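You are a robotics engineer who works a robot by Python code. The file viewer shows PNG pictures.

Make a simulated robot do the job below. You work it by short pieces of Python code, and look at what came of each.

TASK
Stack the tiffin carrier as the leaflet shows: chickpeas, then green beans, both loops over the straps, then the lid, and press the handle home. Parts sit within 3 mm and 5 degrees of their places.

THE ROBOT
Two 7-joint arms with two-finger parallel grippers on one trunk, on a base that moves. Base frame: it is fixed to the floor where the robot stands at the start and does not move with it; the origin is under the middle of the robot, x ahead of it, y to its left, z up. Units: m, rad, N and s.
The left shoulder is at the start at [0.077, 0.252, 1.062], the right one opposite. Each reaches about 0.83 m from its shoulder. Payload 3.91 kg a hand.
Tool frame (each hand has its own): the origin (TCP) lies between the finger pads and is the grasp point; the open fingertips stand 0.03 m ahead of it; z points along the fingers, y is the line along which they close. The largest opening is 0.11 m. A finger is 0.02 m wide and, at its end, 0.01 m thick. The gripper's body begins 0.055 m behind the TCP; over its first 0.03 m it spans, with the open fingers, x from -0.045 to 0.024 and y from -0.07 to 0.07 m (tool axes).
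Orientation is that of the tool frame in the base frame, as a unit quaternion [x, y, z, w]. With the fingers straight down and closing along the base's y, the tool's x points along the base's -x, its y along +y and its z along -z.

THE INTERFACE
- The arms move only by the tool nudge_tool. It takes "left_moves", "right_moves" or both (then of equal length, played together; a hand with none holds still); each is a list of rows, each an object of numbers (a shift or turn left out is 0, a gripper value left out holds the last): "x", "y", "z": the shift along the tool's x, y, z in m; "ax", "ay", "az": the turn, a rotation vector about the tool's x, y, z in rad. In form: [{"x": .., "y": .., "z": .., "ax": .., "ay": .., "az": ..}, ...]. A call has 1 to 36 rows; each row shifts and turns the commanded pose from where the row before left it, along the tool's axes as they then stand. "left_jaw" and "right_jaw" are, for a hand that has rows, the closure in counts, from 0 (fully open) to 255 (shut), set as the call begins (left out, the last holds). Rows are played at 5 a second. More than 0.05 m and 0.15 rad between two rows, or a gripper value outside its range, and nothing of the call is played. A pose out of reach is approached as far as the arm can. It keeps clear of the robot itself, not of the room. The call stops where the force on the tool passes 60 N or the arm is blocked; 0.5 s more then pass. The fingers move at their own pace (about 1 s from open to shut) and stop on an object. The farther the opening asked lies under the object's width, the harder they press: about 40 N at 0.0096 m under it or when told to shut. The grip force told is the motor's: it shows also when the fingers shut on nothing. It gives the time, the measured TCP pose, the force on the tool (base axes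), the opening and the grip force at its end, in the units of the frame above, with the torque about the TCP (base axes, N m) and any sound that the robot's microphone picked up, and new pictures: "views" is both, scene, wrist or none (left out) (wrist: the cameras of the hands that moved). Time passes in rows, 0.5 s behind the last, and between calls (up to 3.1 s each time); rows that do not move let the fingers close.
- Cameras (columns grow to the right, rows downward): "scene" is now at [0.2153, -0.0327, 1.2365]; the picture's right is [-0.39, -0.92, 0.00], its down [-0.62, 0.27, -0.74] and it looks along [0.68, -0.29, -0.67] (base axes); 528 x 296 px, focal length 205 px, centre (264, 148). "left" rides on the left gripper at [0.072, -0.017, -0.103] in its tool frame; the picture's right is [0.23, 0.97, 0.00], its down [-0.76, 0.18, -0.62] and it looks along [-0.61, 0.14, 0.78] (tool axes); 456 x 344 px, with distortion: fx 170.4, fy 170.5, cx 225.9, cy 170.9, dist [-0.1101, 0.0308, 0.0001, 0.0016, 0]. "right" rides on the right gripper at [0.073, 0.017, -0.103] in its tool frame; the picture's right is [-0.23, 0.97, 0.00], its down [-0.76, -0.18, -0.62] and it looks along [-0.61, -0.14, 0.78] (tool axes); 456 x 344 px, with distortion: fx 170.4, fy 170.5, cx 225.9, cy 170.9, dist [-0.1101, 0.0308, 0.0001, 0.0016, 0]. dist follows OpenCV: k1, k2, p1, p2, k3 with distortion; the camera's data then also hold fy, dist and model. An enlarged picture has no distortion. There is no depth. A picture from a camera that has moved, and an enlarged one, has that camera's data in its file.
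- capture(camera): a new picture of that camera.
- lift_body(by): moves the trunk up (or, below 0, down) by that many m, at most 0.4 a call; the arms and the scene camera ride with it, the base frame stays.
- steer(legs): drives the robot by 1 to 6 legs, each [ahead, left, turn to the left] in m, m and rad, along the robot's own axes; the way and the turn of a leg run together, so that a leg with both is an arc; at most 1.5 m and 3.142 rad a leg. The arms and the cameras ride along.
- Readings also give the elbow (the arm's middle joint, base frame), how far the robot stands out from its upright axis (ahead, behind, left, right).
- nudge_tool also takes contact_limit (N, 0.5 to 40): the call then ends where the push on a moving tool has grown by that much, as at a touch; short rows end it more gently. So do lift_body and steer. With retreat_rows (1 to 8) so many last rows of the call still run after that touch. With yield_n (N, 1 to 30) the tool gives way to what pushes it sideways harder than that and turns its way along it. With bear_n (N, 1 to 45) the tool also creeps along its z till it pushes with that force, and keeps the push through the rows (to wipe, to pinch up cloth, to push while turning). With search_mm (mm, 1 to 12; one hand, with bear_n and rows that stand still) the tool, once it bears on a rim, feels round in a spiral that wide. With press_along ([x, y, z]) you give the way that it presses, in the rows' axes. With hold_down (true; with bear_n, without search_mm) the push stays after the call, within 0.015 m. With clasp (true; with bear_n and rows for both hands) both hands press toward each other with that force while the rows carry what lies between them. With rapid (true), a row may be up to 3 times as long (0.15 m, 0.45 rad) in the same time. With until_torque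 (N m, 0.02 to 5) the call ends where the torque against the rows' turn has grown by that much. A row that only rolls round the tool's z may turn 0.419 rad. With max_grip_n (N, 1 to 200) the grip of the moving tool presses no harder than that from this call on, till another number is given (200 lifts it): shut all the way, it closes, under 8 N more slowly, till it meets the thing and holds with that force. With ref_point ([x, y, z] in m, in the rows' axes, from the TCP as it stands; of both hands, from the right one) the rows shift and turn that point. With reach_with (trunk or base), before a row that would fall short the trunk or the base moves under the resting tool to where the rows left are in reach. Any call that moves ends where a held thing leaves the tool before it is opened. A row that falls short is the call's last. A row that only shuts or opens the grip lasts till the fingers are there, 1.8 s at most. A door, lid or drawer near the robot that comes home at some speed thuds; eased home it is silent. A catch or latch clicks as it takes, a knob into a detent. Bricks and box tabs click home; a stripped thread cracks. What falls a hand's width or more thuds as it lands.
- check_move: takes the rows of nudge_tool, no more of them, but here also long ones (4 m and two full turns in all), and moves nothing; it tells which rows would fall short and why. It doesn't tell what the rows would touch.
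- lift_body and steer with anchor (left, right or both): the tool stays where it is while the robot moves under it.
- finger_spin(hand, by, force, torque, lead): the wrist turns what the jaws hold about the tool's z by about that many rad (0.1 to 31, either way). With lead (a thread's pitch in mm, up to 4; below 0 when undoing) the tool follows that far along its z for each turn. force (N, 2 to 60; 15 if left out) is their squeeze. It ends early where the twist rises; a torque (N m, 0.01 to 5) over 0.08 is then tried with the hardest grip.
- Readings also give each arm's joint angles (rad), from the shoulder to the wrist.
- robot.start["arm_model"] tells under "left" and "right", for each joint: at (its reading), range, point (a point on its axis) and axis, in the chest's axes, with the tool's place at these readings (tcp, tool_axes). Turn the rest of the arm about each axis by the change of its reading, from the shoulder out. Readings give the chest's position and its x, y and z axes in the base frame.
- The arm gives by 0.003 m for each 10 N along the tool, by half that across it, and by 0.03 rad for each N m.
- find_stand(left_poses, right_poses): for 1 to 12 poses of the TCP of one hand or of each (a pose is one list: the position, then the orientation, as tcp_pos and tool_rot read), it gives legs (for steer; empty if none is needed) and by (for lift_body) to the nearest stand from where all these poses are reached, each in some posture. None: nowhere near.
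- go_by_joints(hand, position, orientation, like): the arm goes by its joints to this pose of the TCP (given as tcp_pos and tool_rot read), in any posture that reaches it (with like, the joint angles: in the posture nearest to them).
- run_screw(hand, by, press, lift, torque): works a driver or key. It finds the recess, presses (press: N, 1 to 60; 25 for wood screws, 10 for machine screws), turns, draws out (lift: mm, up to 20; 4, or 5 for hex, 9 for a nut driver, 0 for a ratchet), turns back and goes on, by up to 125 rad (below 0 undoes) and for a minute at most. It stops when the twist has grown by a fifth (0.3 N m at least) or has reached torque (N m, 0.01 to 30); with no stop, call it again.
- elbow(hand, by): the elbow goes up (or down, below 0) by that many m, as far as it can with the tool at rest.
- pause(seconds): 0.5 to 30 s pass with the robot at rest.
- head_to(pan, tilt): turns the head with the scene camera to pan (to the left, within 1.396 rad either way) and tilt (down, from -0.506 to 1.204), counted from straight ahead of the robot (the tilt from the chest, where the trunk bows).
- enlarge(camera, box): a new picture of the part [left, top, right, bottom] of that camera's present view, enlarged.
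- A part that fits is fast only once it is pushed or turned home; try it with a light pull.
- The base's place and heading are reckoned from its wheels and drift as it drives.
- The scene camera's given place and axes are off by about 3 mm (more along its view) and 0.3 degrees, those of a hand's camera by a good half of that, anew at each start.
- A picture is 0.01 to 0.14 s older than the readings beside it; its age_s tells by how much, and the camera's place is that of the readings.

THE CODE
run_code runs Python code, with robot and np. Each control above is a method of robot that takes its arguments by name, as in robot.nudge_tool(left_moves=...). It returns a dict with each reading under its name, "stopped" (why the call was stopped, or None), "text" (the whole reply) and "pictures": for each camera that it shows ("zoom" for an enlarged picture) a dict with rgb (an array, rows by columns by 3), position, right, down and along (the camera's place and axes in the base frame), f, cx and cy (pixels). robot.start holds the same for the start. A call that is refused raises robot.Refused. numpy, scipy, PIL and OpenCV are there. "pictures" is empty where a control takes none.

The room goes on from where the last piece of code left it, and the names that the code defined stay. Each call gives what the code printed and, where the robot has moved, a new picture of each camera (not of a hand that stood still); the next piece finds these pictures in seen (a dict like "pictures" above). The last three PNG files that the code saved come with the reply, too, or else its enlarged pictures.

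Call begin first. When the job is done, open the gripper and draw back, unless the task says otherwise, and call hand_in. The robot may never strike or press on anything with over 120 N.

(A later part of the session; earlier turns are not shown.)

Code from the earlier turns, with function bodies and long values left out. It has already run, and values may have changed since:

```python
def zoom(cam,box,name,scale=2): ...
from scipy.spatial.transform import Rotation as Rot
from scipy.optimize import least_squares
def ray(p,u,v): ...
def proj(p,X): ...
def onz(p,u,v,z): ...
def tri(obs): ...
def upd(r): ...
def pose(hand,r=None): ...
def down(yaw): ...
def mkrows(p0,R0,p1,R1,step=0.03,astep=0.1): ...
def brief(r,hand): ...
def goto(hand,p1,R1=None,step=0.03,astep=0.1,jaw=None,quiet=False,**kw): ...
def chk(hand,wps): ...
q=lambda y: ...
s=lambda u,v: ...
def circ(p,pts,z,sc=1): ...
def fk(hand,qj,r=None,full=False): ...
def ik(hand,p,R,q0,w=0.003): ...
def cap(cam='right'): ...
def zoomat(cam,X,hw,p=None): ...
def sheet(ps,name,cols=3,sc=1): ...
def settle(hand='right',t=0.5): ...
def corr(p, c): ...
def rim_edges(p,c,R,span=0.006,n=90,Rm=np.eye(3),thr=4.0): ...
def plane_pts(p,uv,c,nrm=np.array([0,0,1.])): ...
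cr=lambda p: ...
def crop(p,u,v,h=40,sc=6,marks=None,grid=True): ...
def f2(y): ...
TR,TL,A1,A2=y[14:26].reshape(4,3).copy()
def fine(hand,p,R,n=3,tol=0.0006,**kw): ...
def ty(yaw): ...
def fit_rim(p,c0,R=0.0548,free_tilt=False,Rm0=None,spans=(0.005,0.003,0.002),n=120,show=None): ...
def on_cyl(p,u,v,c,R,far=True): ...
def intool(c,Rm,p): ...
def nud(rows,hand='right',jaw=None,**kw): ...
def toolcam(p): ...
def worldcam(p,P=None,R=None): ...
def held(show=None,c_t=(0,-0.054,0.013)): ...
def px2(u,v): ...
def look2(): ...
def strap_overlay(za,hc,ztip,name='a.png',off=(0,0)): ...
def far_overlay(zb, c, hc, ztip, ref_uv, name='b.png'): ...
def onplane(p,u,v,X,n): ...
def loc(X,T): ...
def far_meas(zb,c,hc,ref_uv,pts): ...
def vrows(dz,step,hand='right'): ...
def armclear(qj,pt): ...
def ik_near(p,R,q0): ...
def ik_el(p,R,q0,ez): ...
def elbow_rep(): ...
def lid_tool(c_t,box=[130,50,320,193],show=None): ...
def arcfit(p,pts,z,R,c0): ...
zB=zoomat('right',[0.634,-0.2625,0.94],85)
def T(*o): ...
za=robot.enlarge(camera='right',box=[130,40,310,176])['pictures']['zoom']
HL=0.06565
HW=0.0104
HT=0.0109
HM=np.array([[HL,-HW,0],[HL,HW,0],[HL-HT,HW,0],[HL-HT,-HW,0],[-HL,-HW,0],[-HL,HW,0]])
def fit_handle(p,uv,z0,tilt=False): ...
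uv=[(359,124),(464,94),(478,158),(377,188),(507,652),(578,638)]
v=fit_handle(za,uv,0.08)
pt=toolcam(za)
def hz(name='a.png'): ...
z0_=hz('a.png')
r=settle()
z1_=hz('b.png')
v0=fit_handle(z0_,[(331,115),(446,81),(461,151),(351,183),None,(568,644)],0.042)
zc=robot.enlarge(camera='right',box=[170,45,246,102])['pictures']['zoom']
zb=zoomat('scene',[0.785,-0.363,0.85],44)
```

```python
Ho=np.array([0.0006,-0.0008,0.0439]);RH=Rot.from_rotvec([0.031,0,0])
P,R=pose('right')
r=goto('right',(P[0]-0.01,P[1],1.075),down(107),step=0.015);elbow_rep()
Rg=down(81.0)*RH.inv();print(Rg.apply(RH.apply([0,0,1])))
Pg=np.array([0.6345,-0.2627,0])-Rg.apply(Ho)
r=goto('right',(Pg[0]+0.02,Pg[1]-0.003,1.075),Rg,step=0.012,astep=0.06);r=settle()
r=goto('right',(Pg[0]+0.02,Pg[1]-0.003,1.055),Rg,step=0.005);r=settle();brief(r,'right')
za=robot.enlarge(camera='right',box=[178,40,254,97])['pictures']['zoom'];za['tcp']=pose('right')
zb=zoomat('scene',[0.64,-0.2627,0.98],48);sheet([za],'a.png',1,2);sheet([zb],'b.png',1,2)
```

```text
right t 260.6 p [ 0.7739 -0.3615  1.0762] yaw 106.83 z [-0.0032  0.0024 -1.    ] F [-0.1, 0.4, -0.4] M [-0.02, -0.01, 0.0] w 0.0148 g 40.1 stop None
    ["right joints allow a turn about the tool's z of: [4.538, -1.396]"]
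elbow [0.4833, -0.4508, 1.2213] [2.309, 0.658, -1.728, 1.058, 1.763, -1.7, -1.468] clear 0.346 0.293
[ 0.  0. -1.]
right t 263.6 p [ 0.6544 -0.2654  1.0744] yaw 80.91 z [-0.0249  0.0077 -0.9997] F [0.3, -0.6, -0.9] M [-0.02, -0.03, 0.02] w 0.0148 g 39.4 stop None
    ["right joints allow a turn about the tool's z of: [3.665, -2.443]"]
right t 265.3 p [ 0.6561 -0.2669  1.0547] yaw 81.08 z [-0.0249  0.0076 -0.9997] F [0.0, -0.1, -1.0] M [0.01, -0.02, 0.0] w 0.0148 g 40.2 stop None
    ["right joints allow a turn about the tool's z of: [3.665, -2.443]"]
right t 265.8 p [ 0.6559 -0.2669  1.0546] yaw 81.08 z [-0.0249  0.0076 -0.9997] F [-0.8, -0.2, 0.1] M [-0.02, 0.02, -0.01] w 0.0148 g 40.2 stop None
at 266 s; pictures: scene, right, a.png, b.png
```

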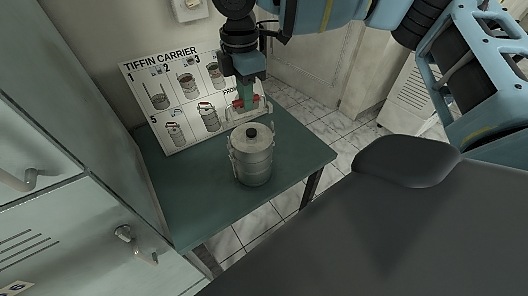

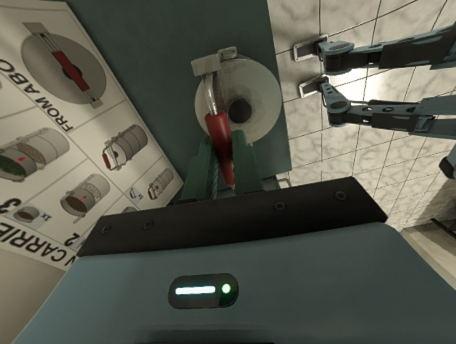

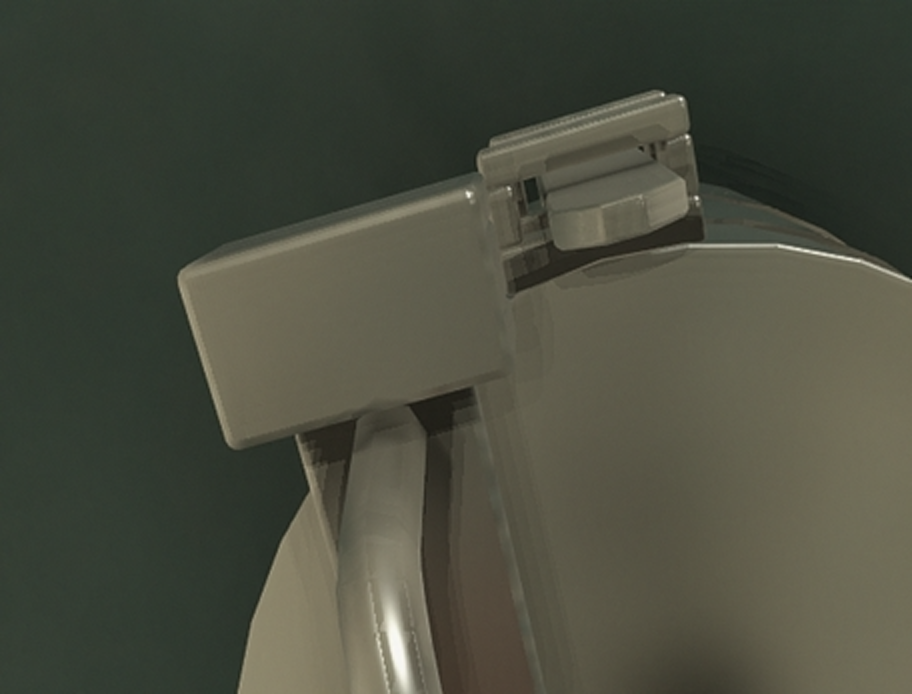

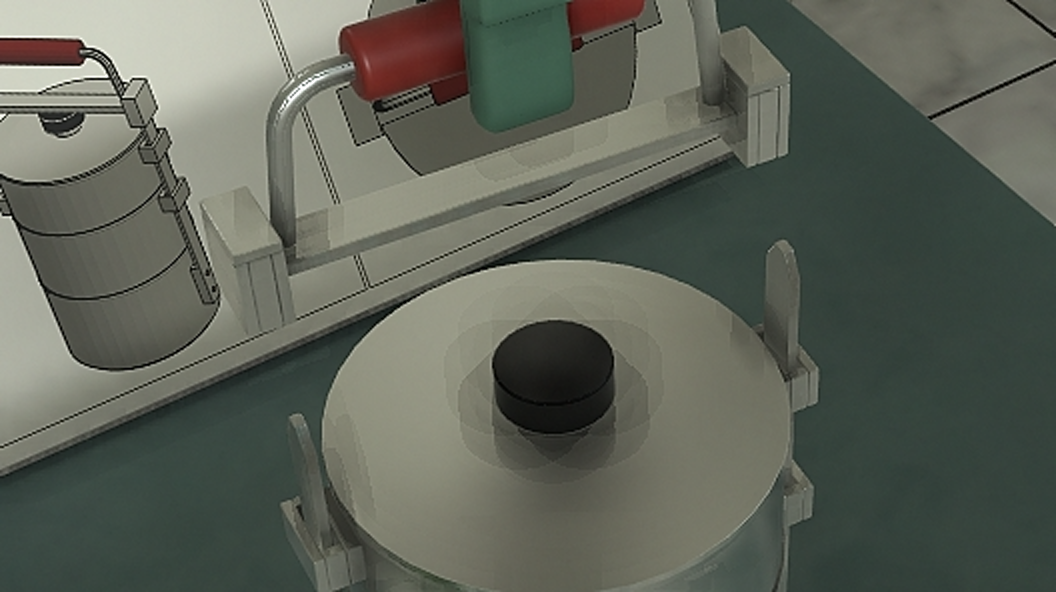

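```python
def hframe(X): return RH.inv().apply(X-Ho)
def hand_pt(za,u,v,zw):
    P,R=za['tcp'];X=onz(worldcam(za),*px2(u,v),zw);return hframe(R.inv().apply(X-P))*1000
print('socket',[hframe(onz(toolcam(za),*px2(u,v),Ho[2]))*1000 for u,v in[(177,274),(476,183),(228,452)]])
print('tip',hand_pt(za,627,219,0.9725));print('loop',hand_pt(za,476,154,0.9365),hand_pt(za,686,96,0.9365))
def scene_pt(zb,ref,refuv,uv,zw):
    P,R=zb['tcp'];W=lambda X:proj(zb,P+R.apply(RH.apply(X)+Ho))*2+0.5
    sh=np.mean(np.array(refuv)-W(np.array(ref)),0)
    X=onz(zb,*px2(uv[0]-sh[0],uv[1]-sh[1]),zw);print('   shift',sh,(np.array(refuv)-W(np.array(ref))-sh).round(1).tolist());return hframe(R.inv().apply(X-P))*1000
SH=0.0205
refL=[[-HL,HW,0],[-HL+HT,HW,0],[-HL,-HW,0],[-HL+HT,-HW,0],[-HL,HW,SH],[-HL+HT,HW,SH]]
refR=[[HL-HT,HW,0],[HL,HW,0],[HL,-HW,0],[HL-HT,HW,SH],[HL,HW,SH]]
print('L',scene_pt(zb,refL,[(233,258),(282,245),(200,201),(246,186),(247,336),(296,322)],(297,418),0.9725))
print('R',scene_pt(zb,refR,[(748,88),(790,74),(748,26),(750,168),(788,154)],(782,244),0.9725))
```

```text
socket [array([ 65.2689, -10.2379,   0.3175]), array([65.5349, 10.6016, -0.3288]), array([ 54.5577, -10.4706,   0.3247])]
tip [58.8801 21.5837 37.8655]
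loop [64.9642  9.8949 73.9046] [64.7358 30.7842 73.7971]
   shift [ 6.1759 -7.023 ] [[0.0, -3.6], [-0.9, -0.0], [1.9, -1.8], [-1.0, -1.0], [-0.5, 1.9], [0.3, 4.5]]
L [-61.1874  21.2667  38.3065]
   shift [ 9.0592 -6.3722] [[-1.2, -3.6], [-1.9, -3.4], [1.1, -1.5], [2.7, 4.2], [-0.7, 4.4]]
R [58.3747 21.1906 37.8694]
at 266 s; pictures: none, as the robot has not moved
```

```python
def hmove(d,n=1):
    v=RH.apply(np.array(d,float))/n;return [dict(x=float(v[0]),y=float(v[1]),z=float(v[2]))]*n
SH=0.022
nud(hmove([-0.0011,0.0214,0],5)+hmove([0,0,0.010],5));r=settle();brief(r,'right')
def look3():
    za=robot.enlarge(camera='right',box=[178,40,254,97])['pictures']['zoom'];za['tcp']=pose('right')
    zb=zoomat('scene',[0.635,-0.2627,0.975],44);sheet([za],'a.png',1,2);sheet([zb],'b.png',1,2);return za,zb
za,zb=look3()
```

```text
right t 268.0 p [ 0.6342 -0.2613  1.0449] yaw 81.08 z [-0.0249  0.0076 -0.9997] F [-0.4, -0.7, 1.1] M [-0.03, -0.01, 0.03] w 0.0148 g 40.4 stop None
    ["right joints allow a turn about the tool's z of: [3.491, -2.618]"]
right t 268.5 p [ 0.6342 -0.2613  1.045 ] yaw 81.08 z [-0.0249  0.0076 -0.9997] F [-0.9, 0.0, -0.7] M [-0.01, -0.02, -0.03] w 0.0148 g 40.1 stop None
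at 269 s; pictures: scene, right, a.png, b.png
```

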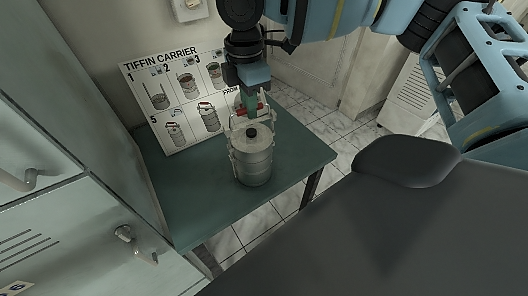

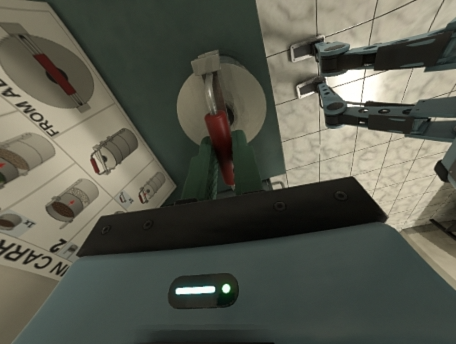

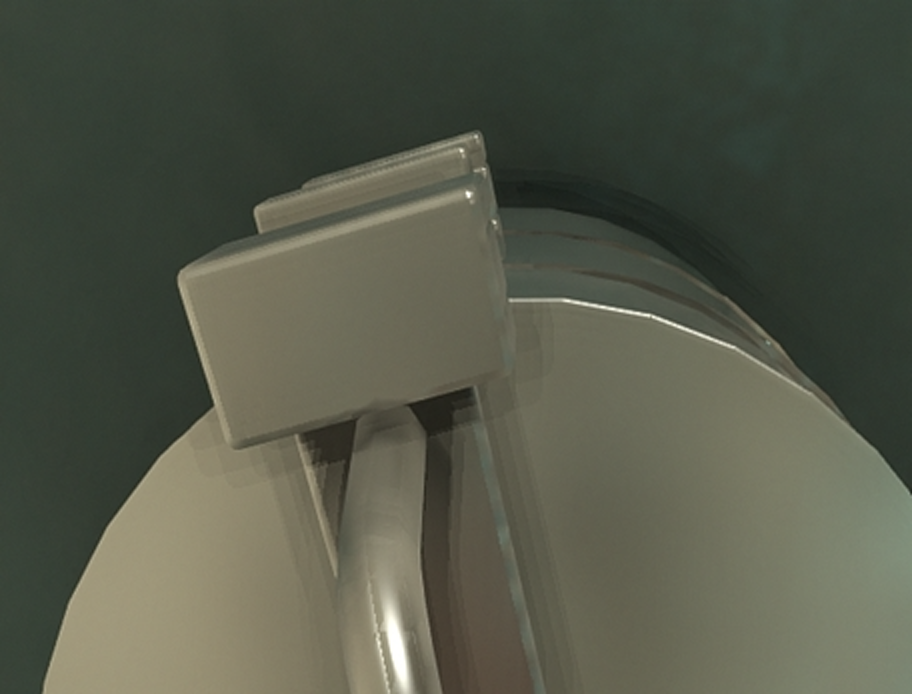

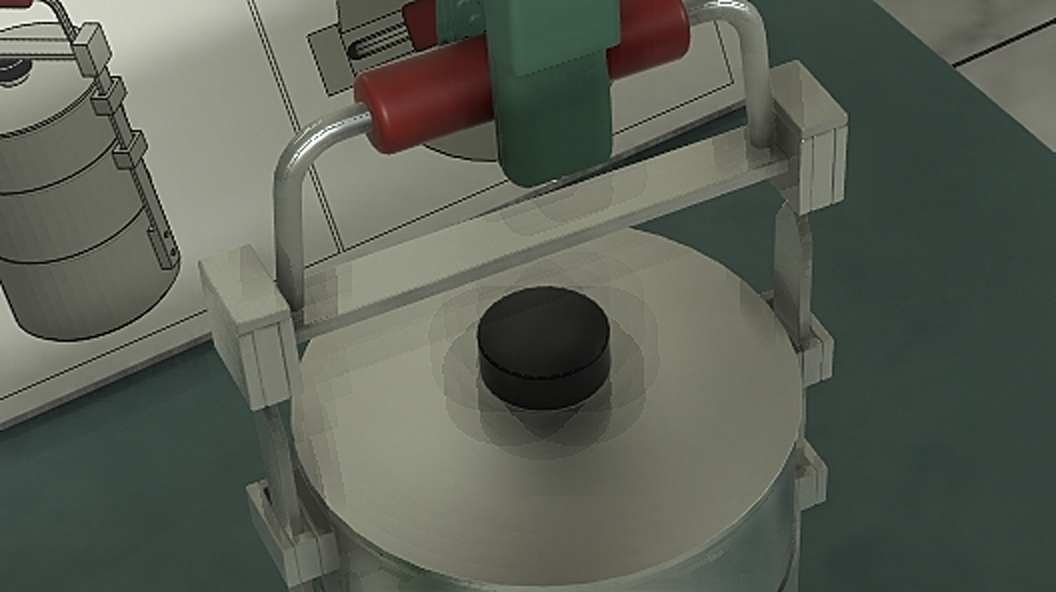

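```python
a_,b_=hand_pt(za,252,206,0.9365),hand_pt(za,467,147,0.9365);print(a_,b_,'tip',(a_+b_)/2+[-5.97,1.24,0])
refR=[[HL-HT,HW,0],[HL,HW,0],[HL,-HW,0],[HL-HT,HW,SH],[HL,HW,SH]]
print('R',scene_pt(zb,refR,[(802,134),(849,118),(798,60),(803,214),(844,200)],(792,202),0.9725))
zl3=zoomat('scene',TL+[0,0,0.005],22);zr3=zoomat('scene',TR+[0,0,0.005],22)
sheet([zl3],'a.png',1,2);sheet([zr3],'b.png',1,2)
```

```text
[ 66.1944 -11.6117  64.4114] [65.9277  9.3548 64.3036] tip [60.091   0.1115 64.3575]
   shift [ 11.9701 -12.7904] [[-1.0, 0.3], [-0.9, 0.7], [-1.1, 0.2], [3.7, -1.8], [-0.7, 0.6]]
R [59.1764 -0.1689 28.377 ]
at 269 s; pictures: a.png, b.png
```

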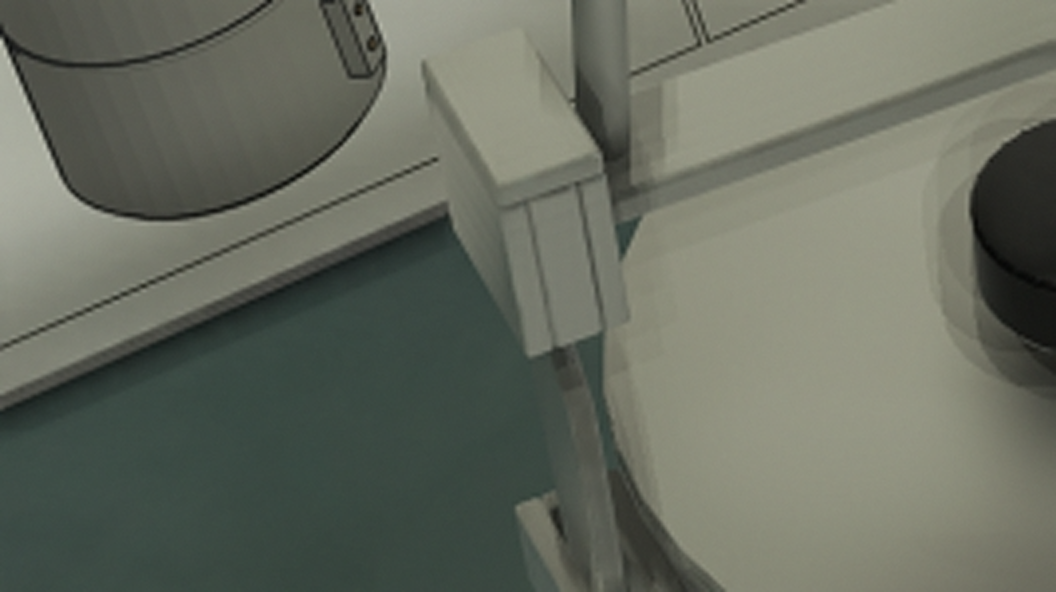

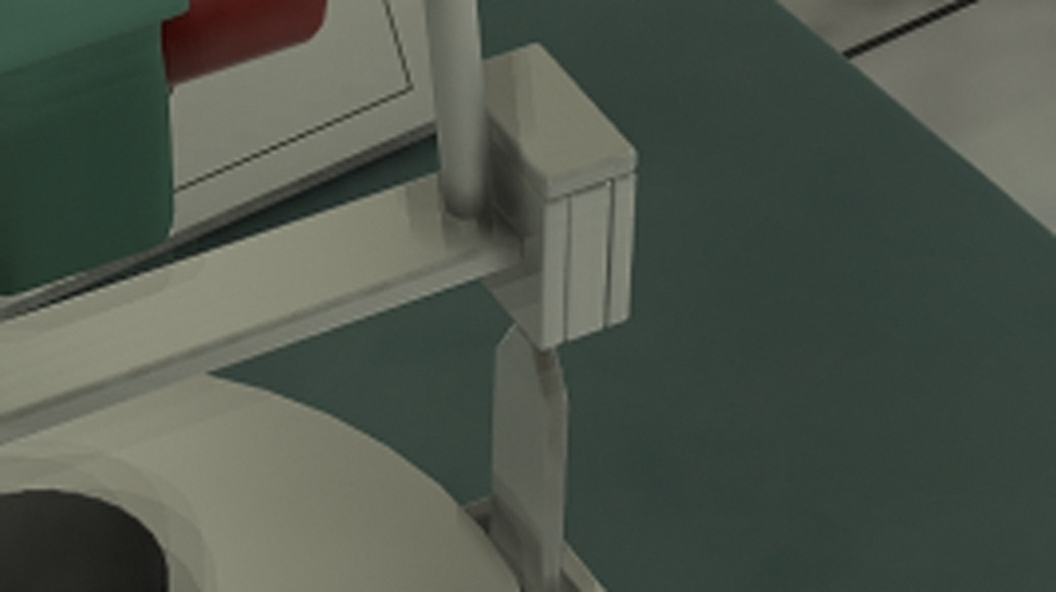

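```python
r=nud(hmove([0,0,0.0245],35),contact_limit=3);r=settle();brief(r,'right')
zl3=zoomat('scene',TL+[0,0,-0.005],22);zr3=zoomat('scene',TR+[0,0,-0.005],22)
sheet([zl3],'a.png',1,2);sheet([zr3],'b.png',1,2)
```

```text
right t 276.0 p [ 0.6344 -0.2612  1.0197] yaw 81.08 z [-0.0249  0.0076 -0.9997] F [-0.4, -0.1, -0.4] M [0.03, -0.01, 0.01] w 0.0148 g 39.7 stop None
    ["right joints allow a turn about the tool's z of: [3.491, -2.443]"]
right t 276.5 p [ 0.6344 -0.2613  1.0195] yaw 81.08 z [-0.0249  0.0076 -0.9997] F [0.2, -0.3, 0.5] M [0.01, 0.01, 0.02] w 0.0148 g 40.0 stop None
at 277 s; pictures: scene, right, a.png, b.png
```

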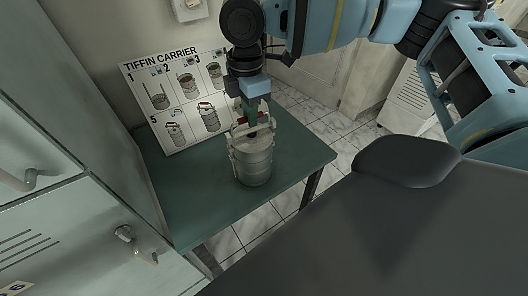

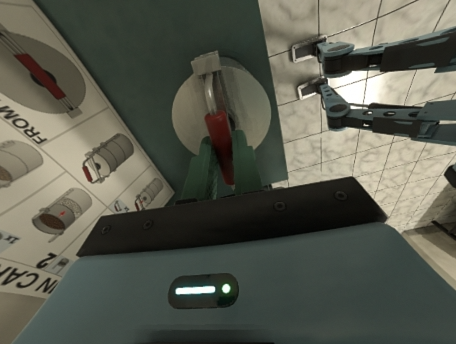

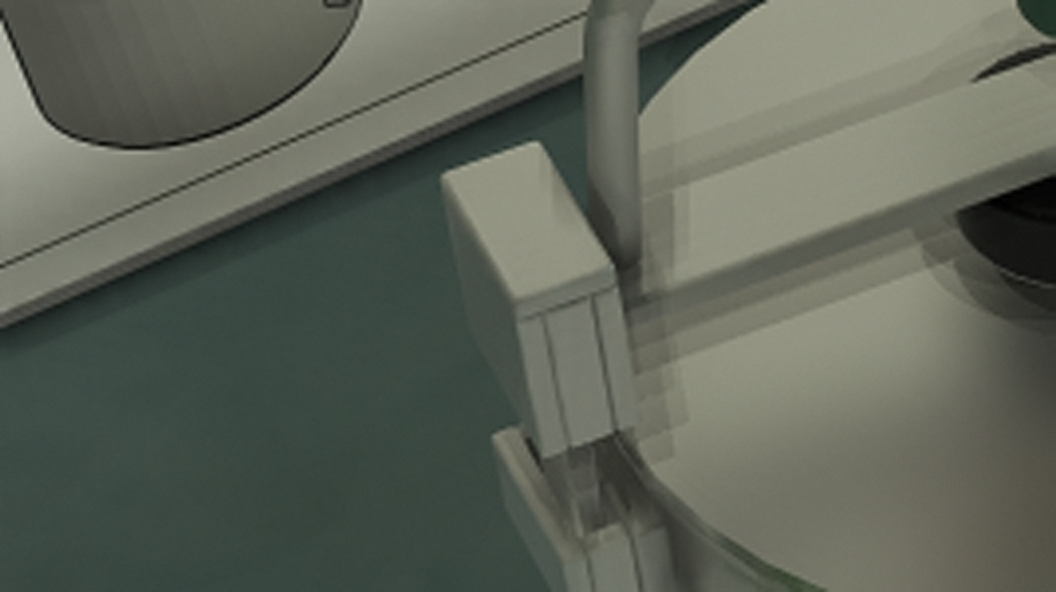

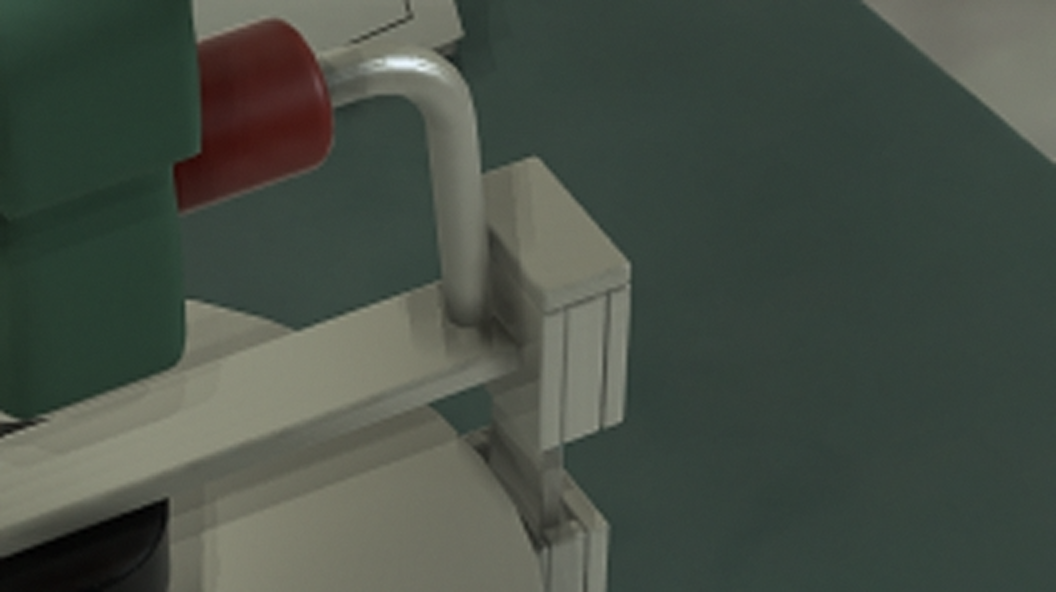

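```python
for i in range(8):
    r=nud(hmove([0,0,0.0016],2)+[{},{}])
    if r['stopped'] or 'click' in r['text'].lower() or 'sound' in r['text'].lower() or r['right_force'][2]>30: break
print(r['text'])
zb=zoomat('scene',[0.635,-0.2627,0.965],44);sheet([zb],'b.png',1,2)
```

```text
right t 277.4 p [ 0.6339 -0.2622  1.02  ] yaw 80.83 z [-0.0197  0.0016 -0.9998] F [3.0, -0.4, 0.0] M [-0.07, -0.14, 0.04] w 0.0148 g 39.8 stop None
    ["right joints allow a turn about the tool's z of: [3.491, -2.618]", 'heard: snap']
right t 278.3 p [ 0.634  -0.2621  1.0199] yaw 80.83 z [-0.0226  0.0018 -0.9997] F [1.1, 0.5, 4.3] M [0.0, -0.22, 0.0] w 0.0148 g 40.2 stop None
    ["right joints allow a turn about the tool's z of: [3.491, -2.618]"]
right t 279.2 p [ 0.634  -0.2621  1.0199] yaw 80.83 z [-0.0254  0.002  -0.9997] F [2.2, 0.4, 5.2] M [0.03, -0.14, 0.01] w 0.0148 g 40.1 stop None
    ["right joints allow a turn about the tool's z of: [3.491, -2.618]"]
right t 280.1 p [ 0.634  -0.2621  1.0199] yaw 80.83 z [-0.0254  0.002  -0.9997] F [2.9, -0.4, 9.9] M [0.02, -0.08, 0.04] w 0.0148 g 40.0 stop None
    ["right joints allow a turn about the tool's z of: [3.491, -2.443]"]
right t 281.0 p [ 0.634  -0.2621  1.0199] yaw 80.83 z [-0.0254  0.002  -0.9997] F [3.0, -0.6, 14.4] M [-0.07, -0.06, 0.03] w 0.0148 g 40.4 stop None
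    ["right joints allow a turn about the tool's z of: [3.491, -2.443]"]
right t 281.9 p [ 0.6339 -0.262   1.0199] yaw 80.83 z [-0.0254  0.002  -0.9997] F [2.6, -2.2, 16.6] M [-0.05, -0.02, 0.03] w 0.0148 g 40.1 stop None
    ["right joints allow a turn about the tool's z of: [3.491, -2.443]"]
right t 282.8 p [ 0.6339 -0.262   1.0199] yaw 80.83 z [-0.0254  0.002  -0.9997] F [2.6, -2.5, 20.8] M [-0.07, 0.04, 0.03] w 0.0148 g 40.1 stop None
    ["right joints allow a turn about the tool's z of: [3.491, -2.443]"]
right t 283.7 p [ 0.6339 -0.262   1.0199] yaw 80.83 z [-0.0226  0.0018 -0.9997] F [3.2, -2.6, 23.9] M [-0.11, 0.04, 0.01] w 0.0148 g 40.0 stop None
    ["right joints allow a turn about the tool's z of: [3.491, -2.443]"]
time_s: 283.7
left_tcp_pos: [0.3278, 0.5816, 1.0277]
left_tool_rot: [-0.421, 0.907, 0.0, 0.003]
left_force: [0.6, 0.0, -0.1]
left_mean force: [-0.29, -0.22, -0.05]
left_moment: [0.0, -0.02, -0.05]
left_gripper_width: 0.1102
left_gripper_force: 0.0
left_joint angles: [1.389, 2.351, -1.159, 2.089, -1.227, 1.311, -2.489]
left_elbow: [0.0441, 0.4901, 1.2828]
right_tcp_pos: [0.6339, -0.262, 1.0199]
right_tool_rot: [-0.648, 0.761, 0.008, -0.008]
right_force: [3.2, -2.6, 23.9]
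right_mean force: [2.1, -2.83, 23.77]
right_moment: [-0.11, 0.04, 0.01]
right_gripper_width: 0.0148
right_gripper_force: 40.0
right_joint angles: [2.286, 0.848, -1.751, 1.85, 1.77, -1.559, -0.428]
right_elbow: [0.4456, -0.5026, 1.2105]
right joints allow a turn about the tool's z of: [3.491, -2.443]
trunk travel left (down, up): [-0.409, 0.105]
robot x, y, heading: [0.1502, -0.0204, -0.0]
stands out: [0.546, 0.286, 0.655, 0.553]
chest position: [0.19, -0.0199, 1.1594]
chest axes: [[0.9036, 0.0012, -0.4284], [-0.0015, 1.0, -0.0004], [0.4284, 0.001, 0.9036]]
head pan, tilt: [-0.649, 0.852]
at 284 s; pictures: scene, b.png
```

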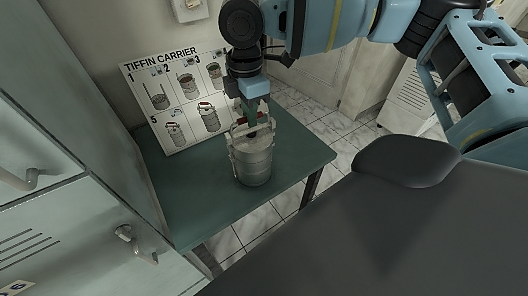

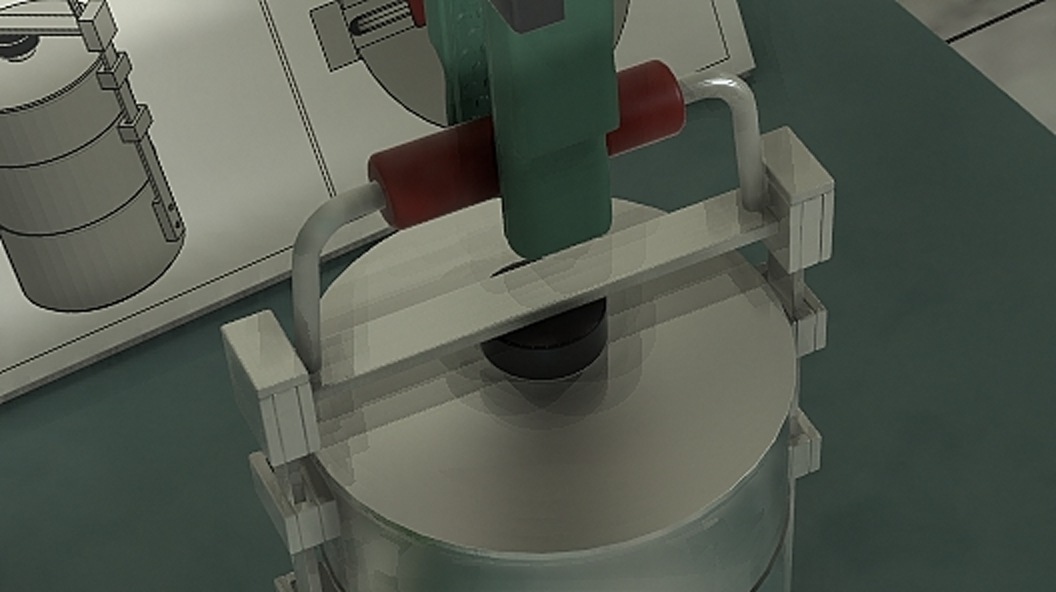

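```python
r=nud(hmove([0,0,-0.008],5)+[{},{}])
for i in range(6):
    r=nud(hmove([0,0,-0.0013],2)+[{},{},{}]);print(r.get('right_mean force'))
    if r['right_mean force'][2]<-6 or r['right_tcp_pos'][2]>1.022: break
zb=zoomat('scene',[0.635,-0.2627,0.965],44);sheet([zb],'b.png',1,2)
```

```text
right t 285.2 p [ 0.6339 -0.2621  1.0199] yaw 80.83 z [-0.0226  0.0018 -0.9997] F [2.3, -0.3, 7.6] M [-0.02, -0.14, 0.03] w 0.0148 g 39.8 stop None
    ["right joints allow a turn about the tool's z of: [3.491, -2.443]"]
right t 286.3 p [ 0.6339 -0.2621  1.0199] yaw 80.83 z [-0.0226  0.0018 -0.9997] F [3.0, -0.4, 6.3] M [-0.02, -0.18, 0.0] w 0.0148 g 39.7 stop None
    ["right joints allow a turn about the tool's z of: [3.491, -2.443]"]
[2.52, -0.1, 5.58]
right t 287.4 p [ 0.6339 -0.2621  1.0199] yaw 80.83 z [-0.0254  0.002  -0.9997] F [2.0, 1.5, 2.1] M [0.04, -0.27, -0.02] w 0.0148 g 40.2 stop None
    ["right joints allow a turn about the tool's z of: [3.491, -2.443]"]
[1.36, 1.38, 1.74]
right t 288.5 p [ 0.6338 -0.2621  1.0199] yaw 80.83 z [-0.0254  0.002  -0.9997] F [2.7, 0.6, -1.0] M [0.07, -0.2, 0.01] w 0.0148 g 39.8 stop None
    ["right joints allow a turn about the tool's z of: [3.491, -2.618]"]
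[3.56, 0.96, 0.25]
right t 289.6 p [ 0.6339 -0.262   1.0199] yaw 80.92 z [-0.0241  0.0005 -0.9997] F [2.6, -1.5, -1.6] M [0.05, -0.21, -0.02] w 0.0148 g 39.9 stop None
    ["right joints allow a turn about the tool's z of: [3.491, -2.443]"]
[3.11, -0.3, -1.49]
right t 290.7 p [ 0.634  -0.2621  1.0199] yaw 80.83 z [-0.0297  0.001  -0.9996] F [-0.6, 0.8, -6.0] M [0.06, -0.15, -0.01] w 0.0148 g 40.0 stop None
    ["right joints allow a turn about the tool's z of: [3.491, -2.443]"]
[-0.26, 0.58, -5.21]
right t 291.8 p [ 0.6342 -0.2622  1.02  ] yaw 80.92 z [-0.0297  0.0009 -0.9996] F [-0.8, 0.6, -9.5] M [0.03, -0.07, 0.01] w 0.0148 g 39.7 stop None
    ["right joints allow a turn about the tool's z of: [3.491, -2.443]"]
[-0.2, 0.62, -8.9]
at 292 s; pictures: scene, b.png
```

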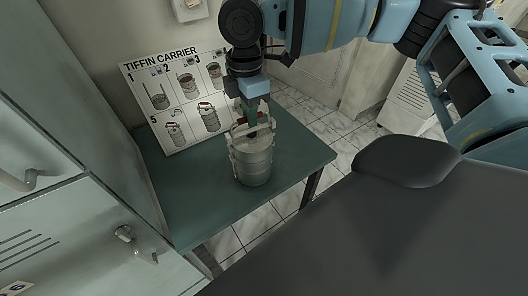

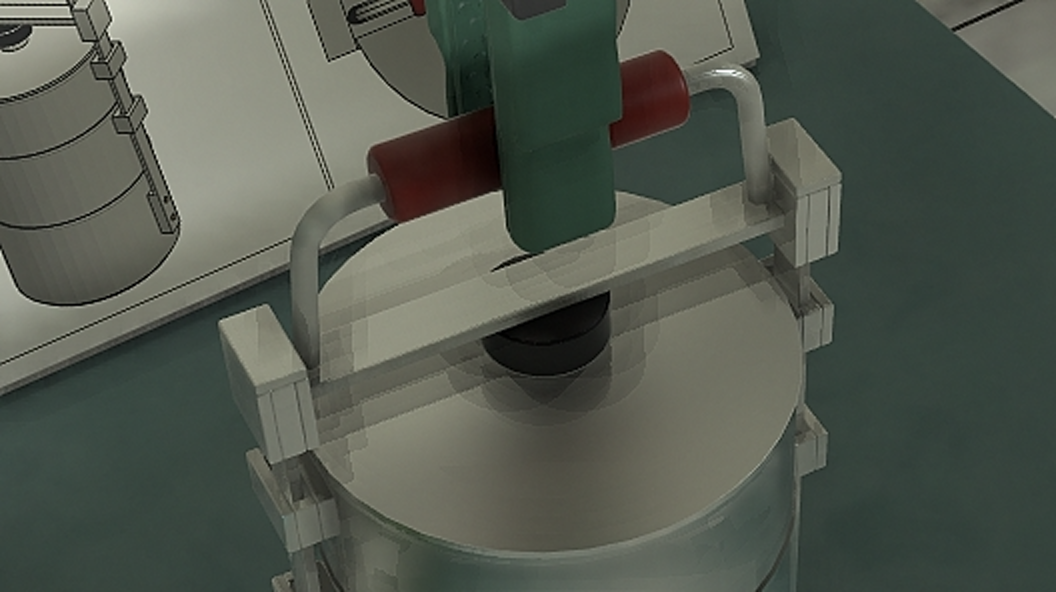

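```python
r=nud(hmove([0,0,0.0035],3)+[{},{}])
nud([{}]*4,jaw=150)
r=nud(vrows(0.05,0.005),contact_limit=4)
r=goto('right',(0.62,-0.27,1.075),down(81),step=0.01);r=settle()
zt=zoomat('right',[0.635,-0.2627,0.96],85)
r=goto('right',(0.56,-0.42,1.08),down(60),step=0.015)
r=goto('right',(0.52,-0.47,1.04),down(45),step=0.015,jaw=0);r=settle()
zs_=zoomat('right',[0.635,-0.2627,0.89],60)
zb=zoomat('scene',[0.635,-0.2627,0.91],80)
sheet([zt],'a.png',1,2);sheet([zs_],'b.png',1,2);sheet([zb],'c.png',1,2)
print(fit_rim(cr(zt),[0.636,-0.263,0.943],free_tilt=True))
```

```text
right t 292.9 p [ 0.6338 -0.2621  1.0199] yaw 80.83 z [-0.0282  0.0023 -0.9996] F [3.0, -0.3, -1.1] M [-0.01, -0.11, 0.0] w 0.0148 g 40.0 stop None
    ["right joints allow a turn about the tool's z of: [3.491, -2.443]"]
right t 294.3 p [ 0.634  -0.2625  1.018 ] yaw 80.83 z [-0.0282  0.0023 -0.9996] F [-0.1, 0.2, -0.5] M [-0.03, -0.04, 0.02] w 0.0457 g 0.1 stop None
    ["right joints allow a turn about the tool's z of: [3.491, -2.443]"]
right t 296.8 p [ 0.6337 -0.2605  1.0682] yaw 80.92 z [-0.0282  0.0022 -0.9996] F [-0.2, -1.3, -0.2] M [0.02, -0.02, 0.0] w 0.0457 g 0.1 stop None
    ["right joints allow a turn about the tool's z of: [3.491, -2.618]"]
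right t 297.7 p [ 0.6214 -0.2716  1.0767] yaw 80.83 z [-0.0002 -0.0028 -1.    ] F [0.0, -1.4, 0.6] M [0.02, 0.04, -0.03] w 0.0457 g 0.0 stop None
    ["right joints allow a turn about the tool's z of: [3.491, -2.618]"]
right t 300.8 p [ 0.5586 -0.4202  1.08  ] yaw 60.41 z [ 0.0027 -0.0007 -1.    ] F [0.4, 0.5, 0.2] M [0.01, 0.0, 0.0] w 0.0457 g 0.0 stop None
    ["right joints allow a turn about the tool's z of: [3.316, -2.618]"]
right t 302.3 p [ 0.5206 -0.4712  1.0389] yaw 44.67 z [-0.0034  0.0029 -1.    ] F [0.1, -1.1, -0.1] M [0.0, -0.03, 0.0] w 0.1097 g 0.1 stop None
    ["right joints allow a turn about the tool's z of: [3.142, -2.618]"]
(array([ 0.6364, -0.2636,  0.943 ]), array([[ 1.    , -0.    , -0.0006],
       [-0.    ,  1.    , -0.0033],
       [ 0.0006,  0.0033,  1.    ]]), (99, 93, 0.08434707153183452))
at 303 s; pictures: scene, right, a.png, b.png, c.png
```

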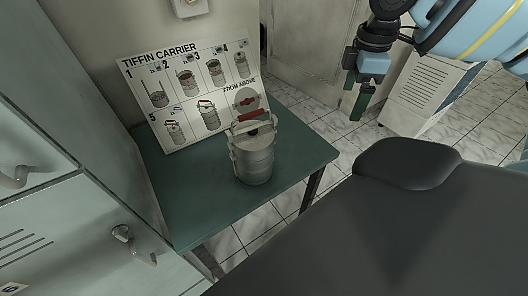

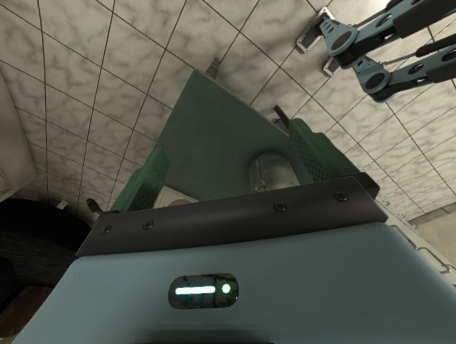

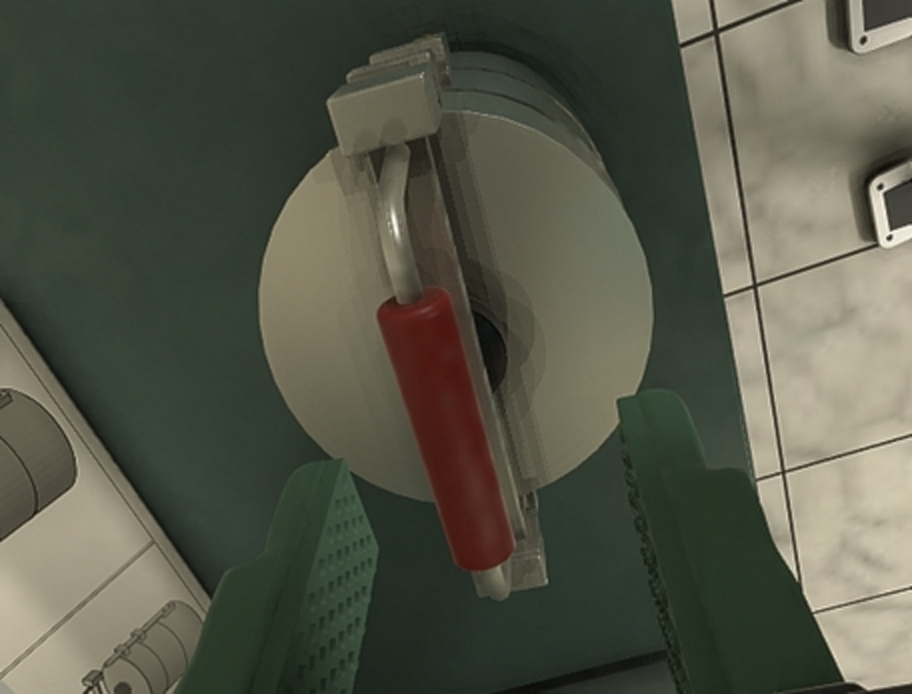

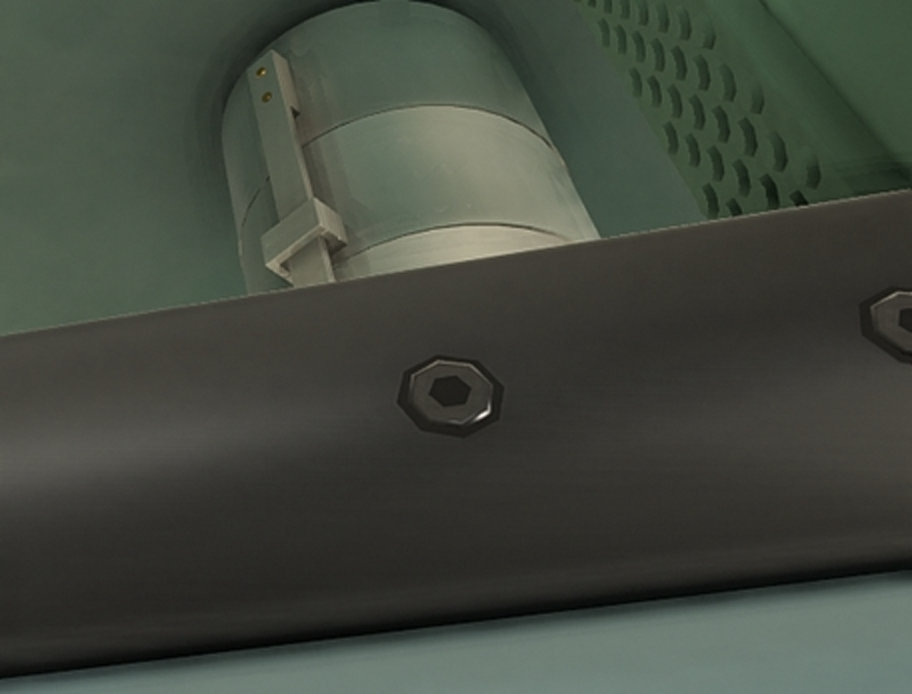

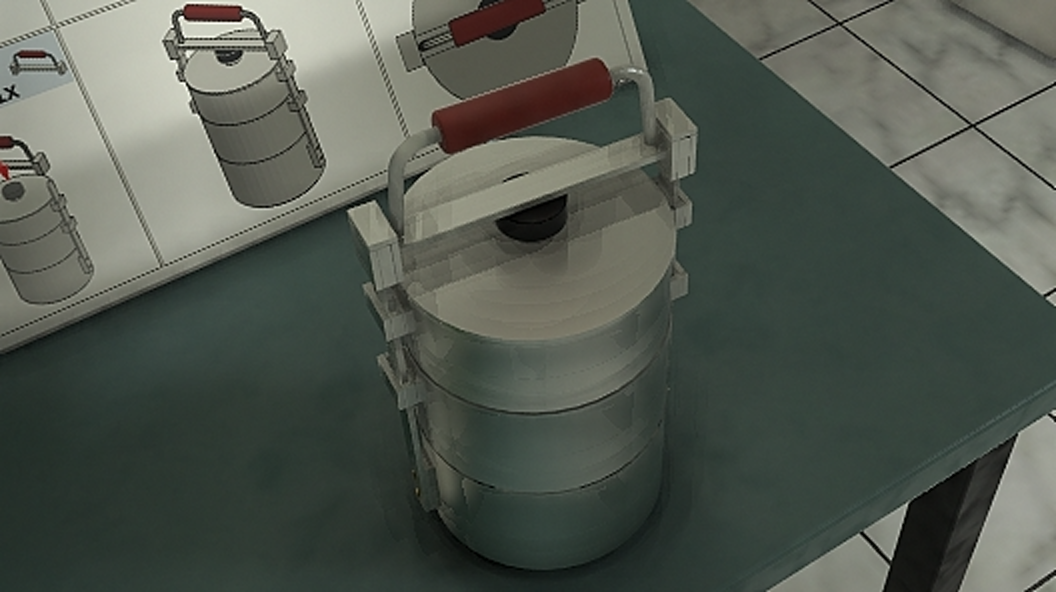

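```python
pw=cr(zt);cL,_,_=fit_rim(pw,[0.636,-0.263,0.943])
U=np.array([px2(*p) for p in[(327,101),(427,68),(439,132),(341,157),(480,597),(549,585)]])
f=lambda v:(proj(pw,down(v[3]).apply(HM)+v[:3])-U).ravel()
s_=least_squares(f,[0.635,-0.263,0.976,81],x_scale=[.001,.001,.001,1]);print('handle',s_.x,s_.fun.round(1));print('lid',cL,'offset mm',(cL-s_.x[:3])*1000)
# earlier top view with lid on, strap tips visible
pw=cr(zB);cL2,_,_=fit_rim(pw,[0.636,-0.263,0.943])
t1=onz(pw,*px2(370,88),cL2[2]+0.0298);t2=onz(pw,*px2(499,634),cL2[2]+0.0298);print(t1,t2,'lid - straps mid',(cL2-(t1+t2)/2)*1000)
```

```text
handle [ 0.6351 -0.263   0.9777 80.8867] [-0.4 -1.3 -1.3  1.5  0.  -0.4  1.6 -0.1  0.1  0.5 -0.  -0. ]
lid [ 0.6364 -0.2636  0.9431] offset mm [  1.2637  -0.5982 -34.5967]
[ 0.6251 -0.3211  0.9736] [ 0.6459 -0.2031  0.9736] lid - straps mid [  1.5419  -0.7509 -29.8   ]
at 303 s; pictures: none, as the robot has not moved
```

Request:
hand_in()

```text
Handed in.
```

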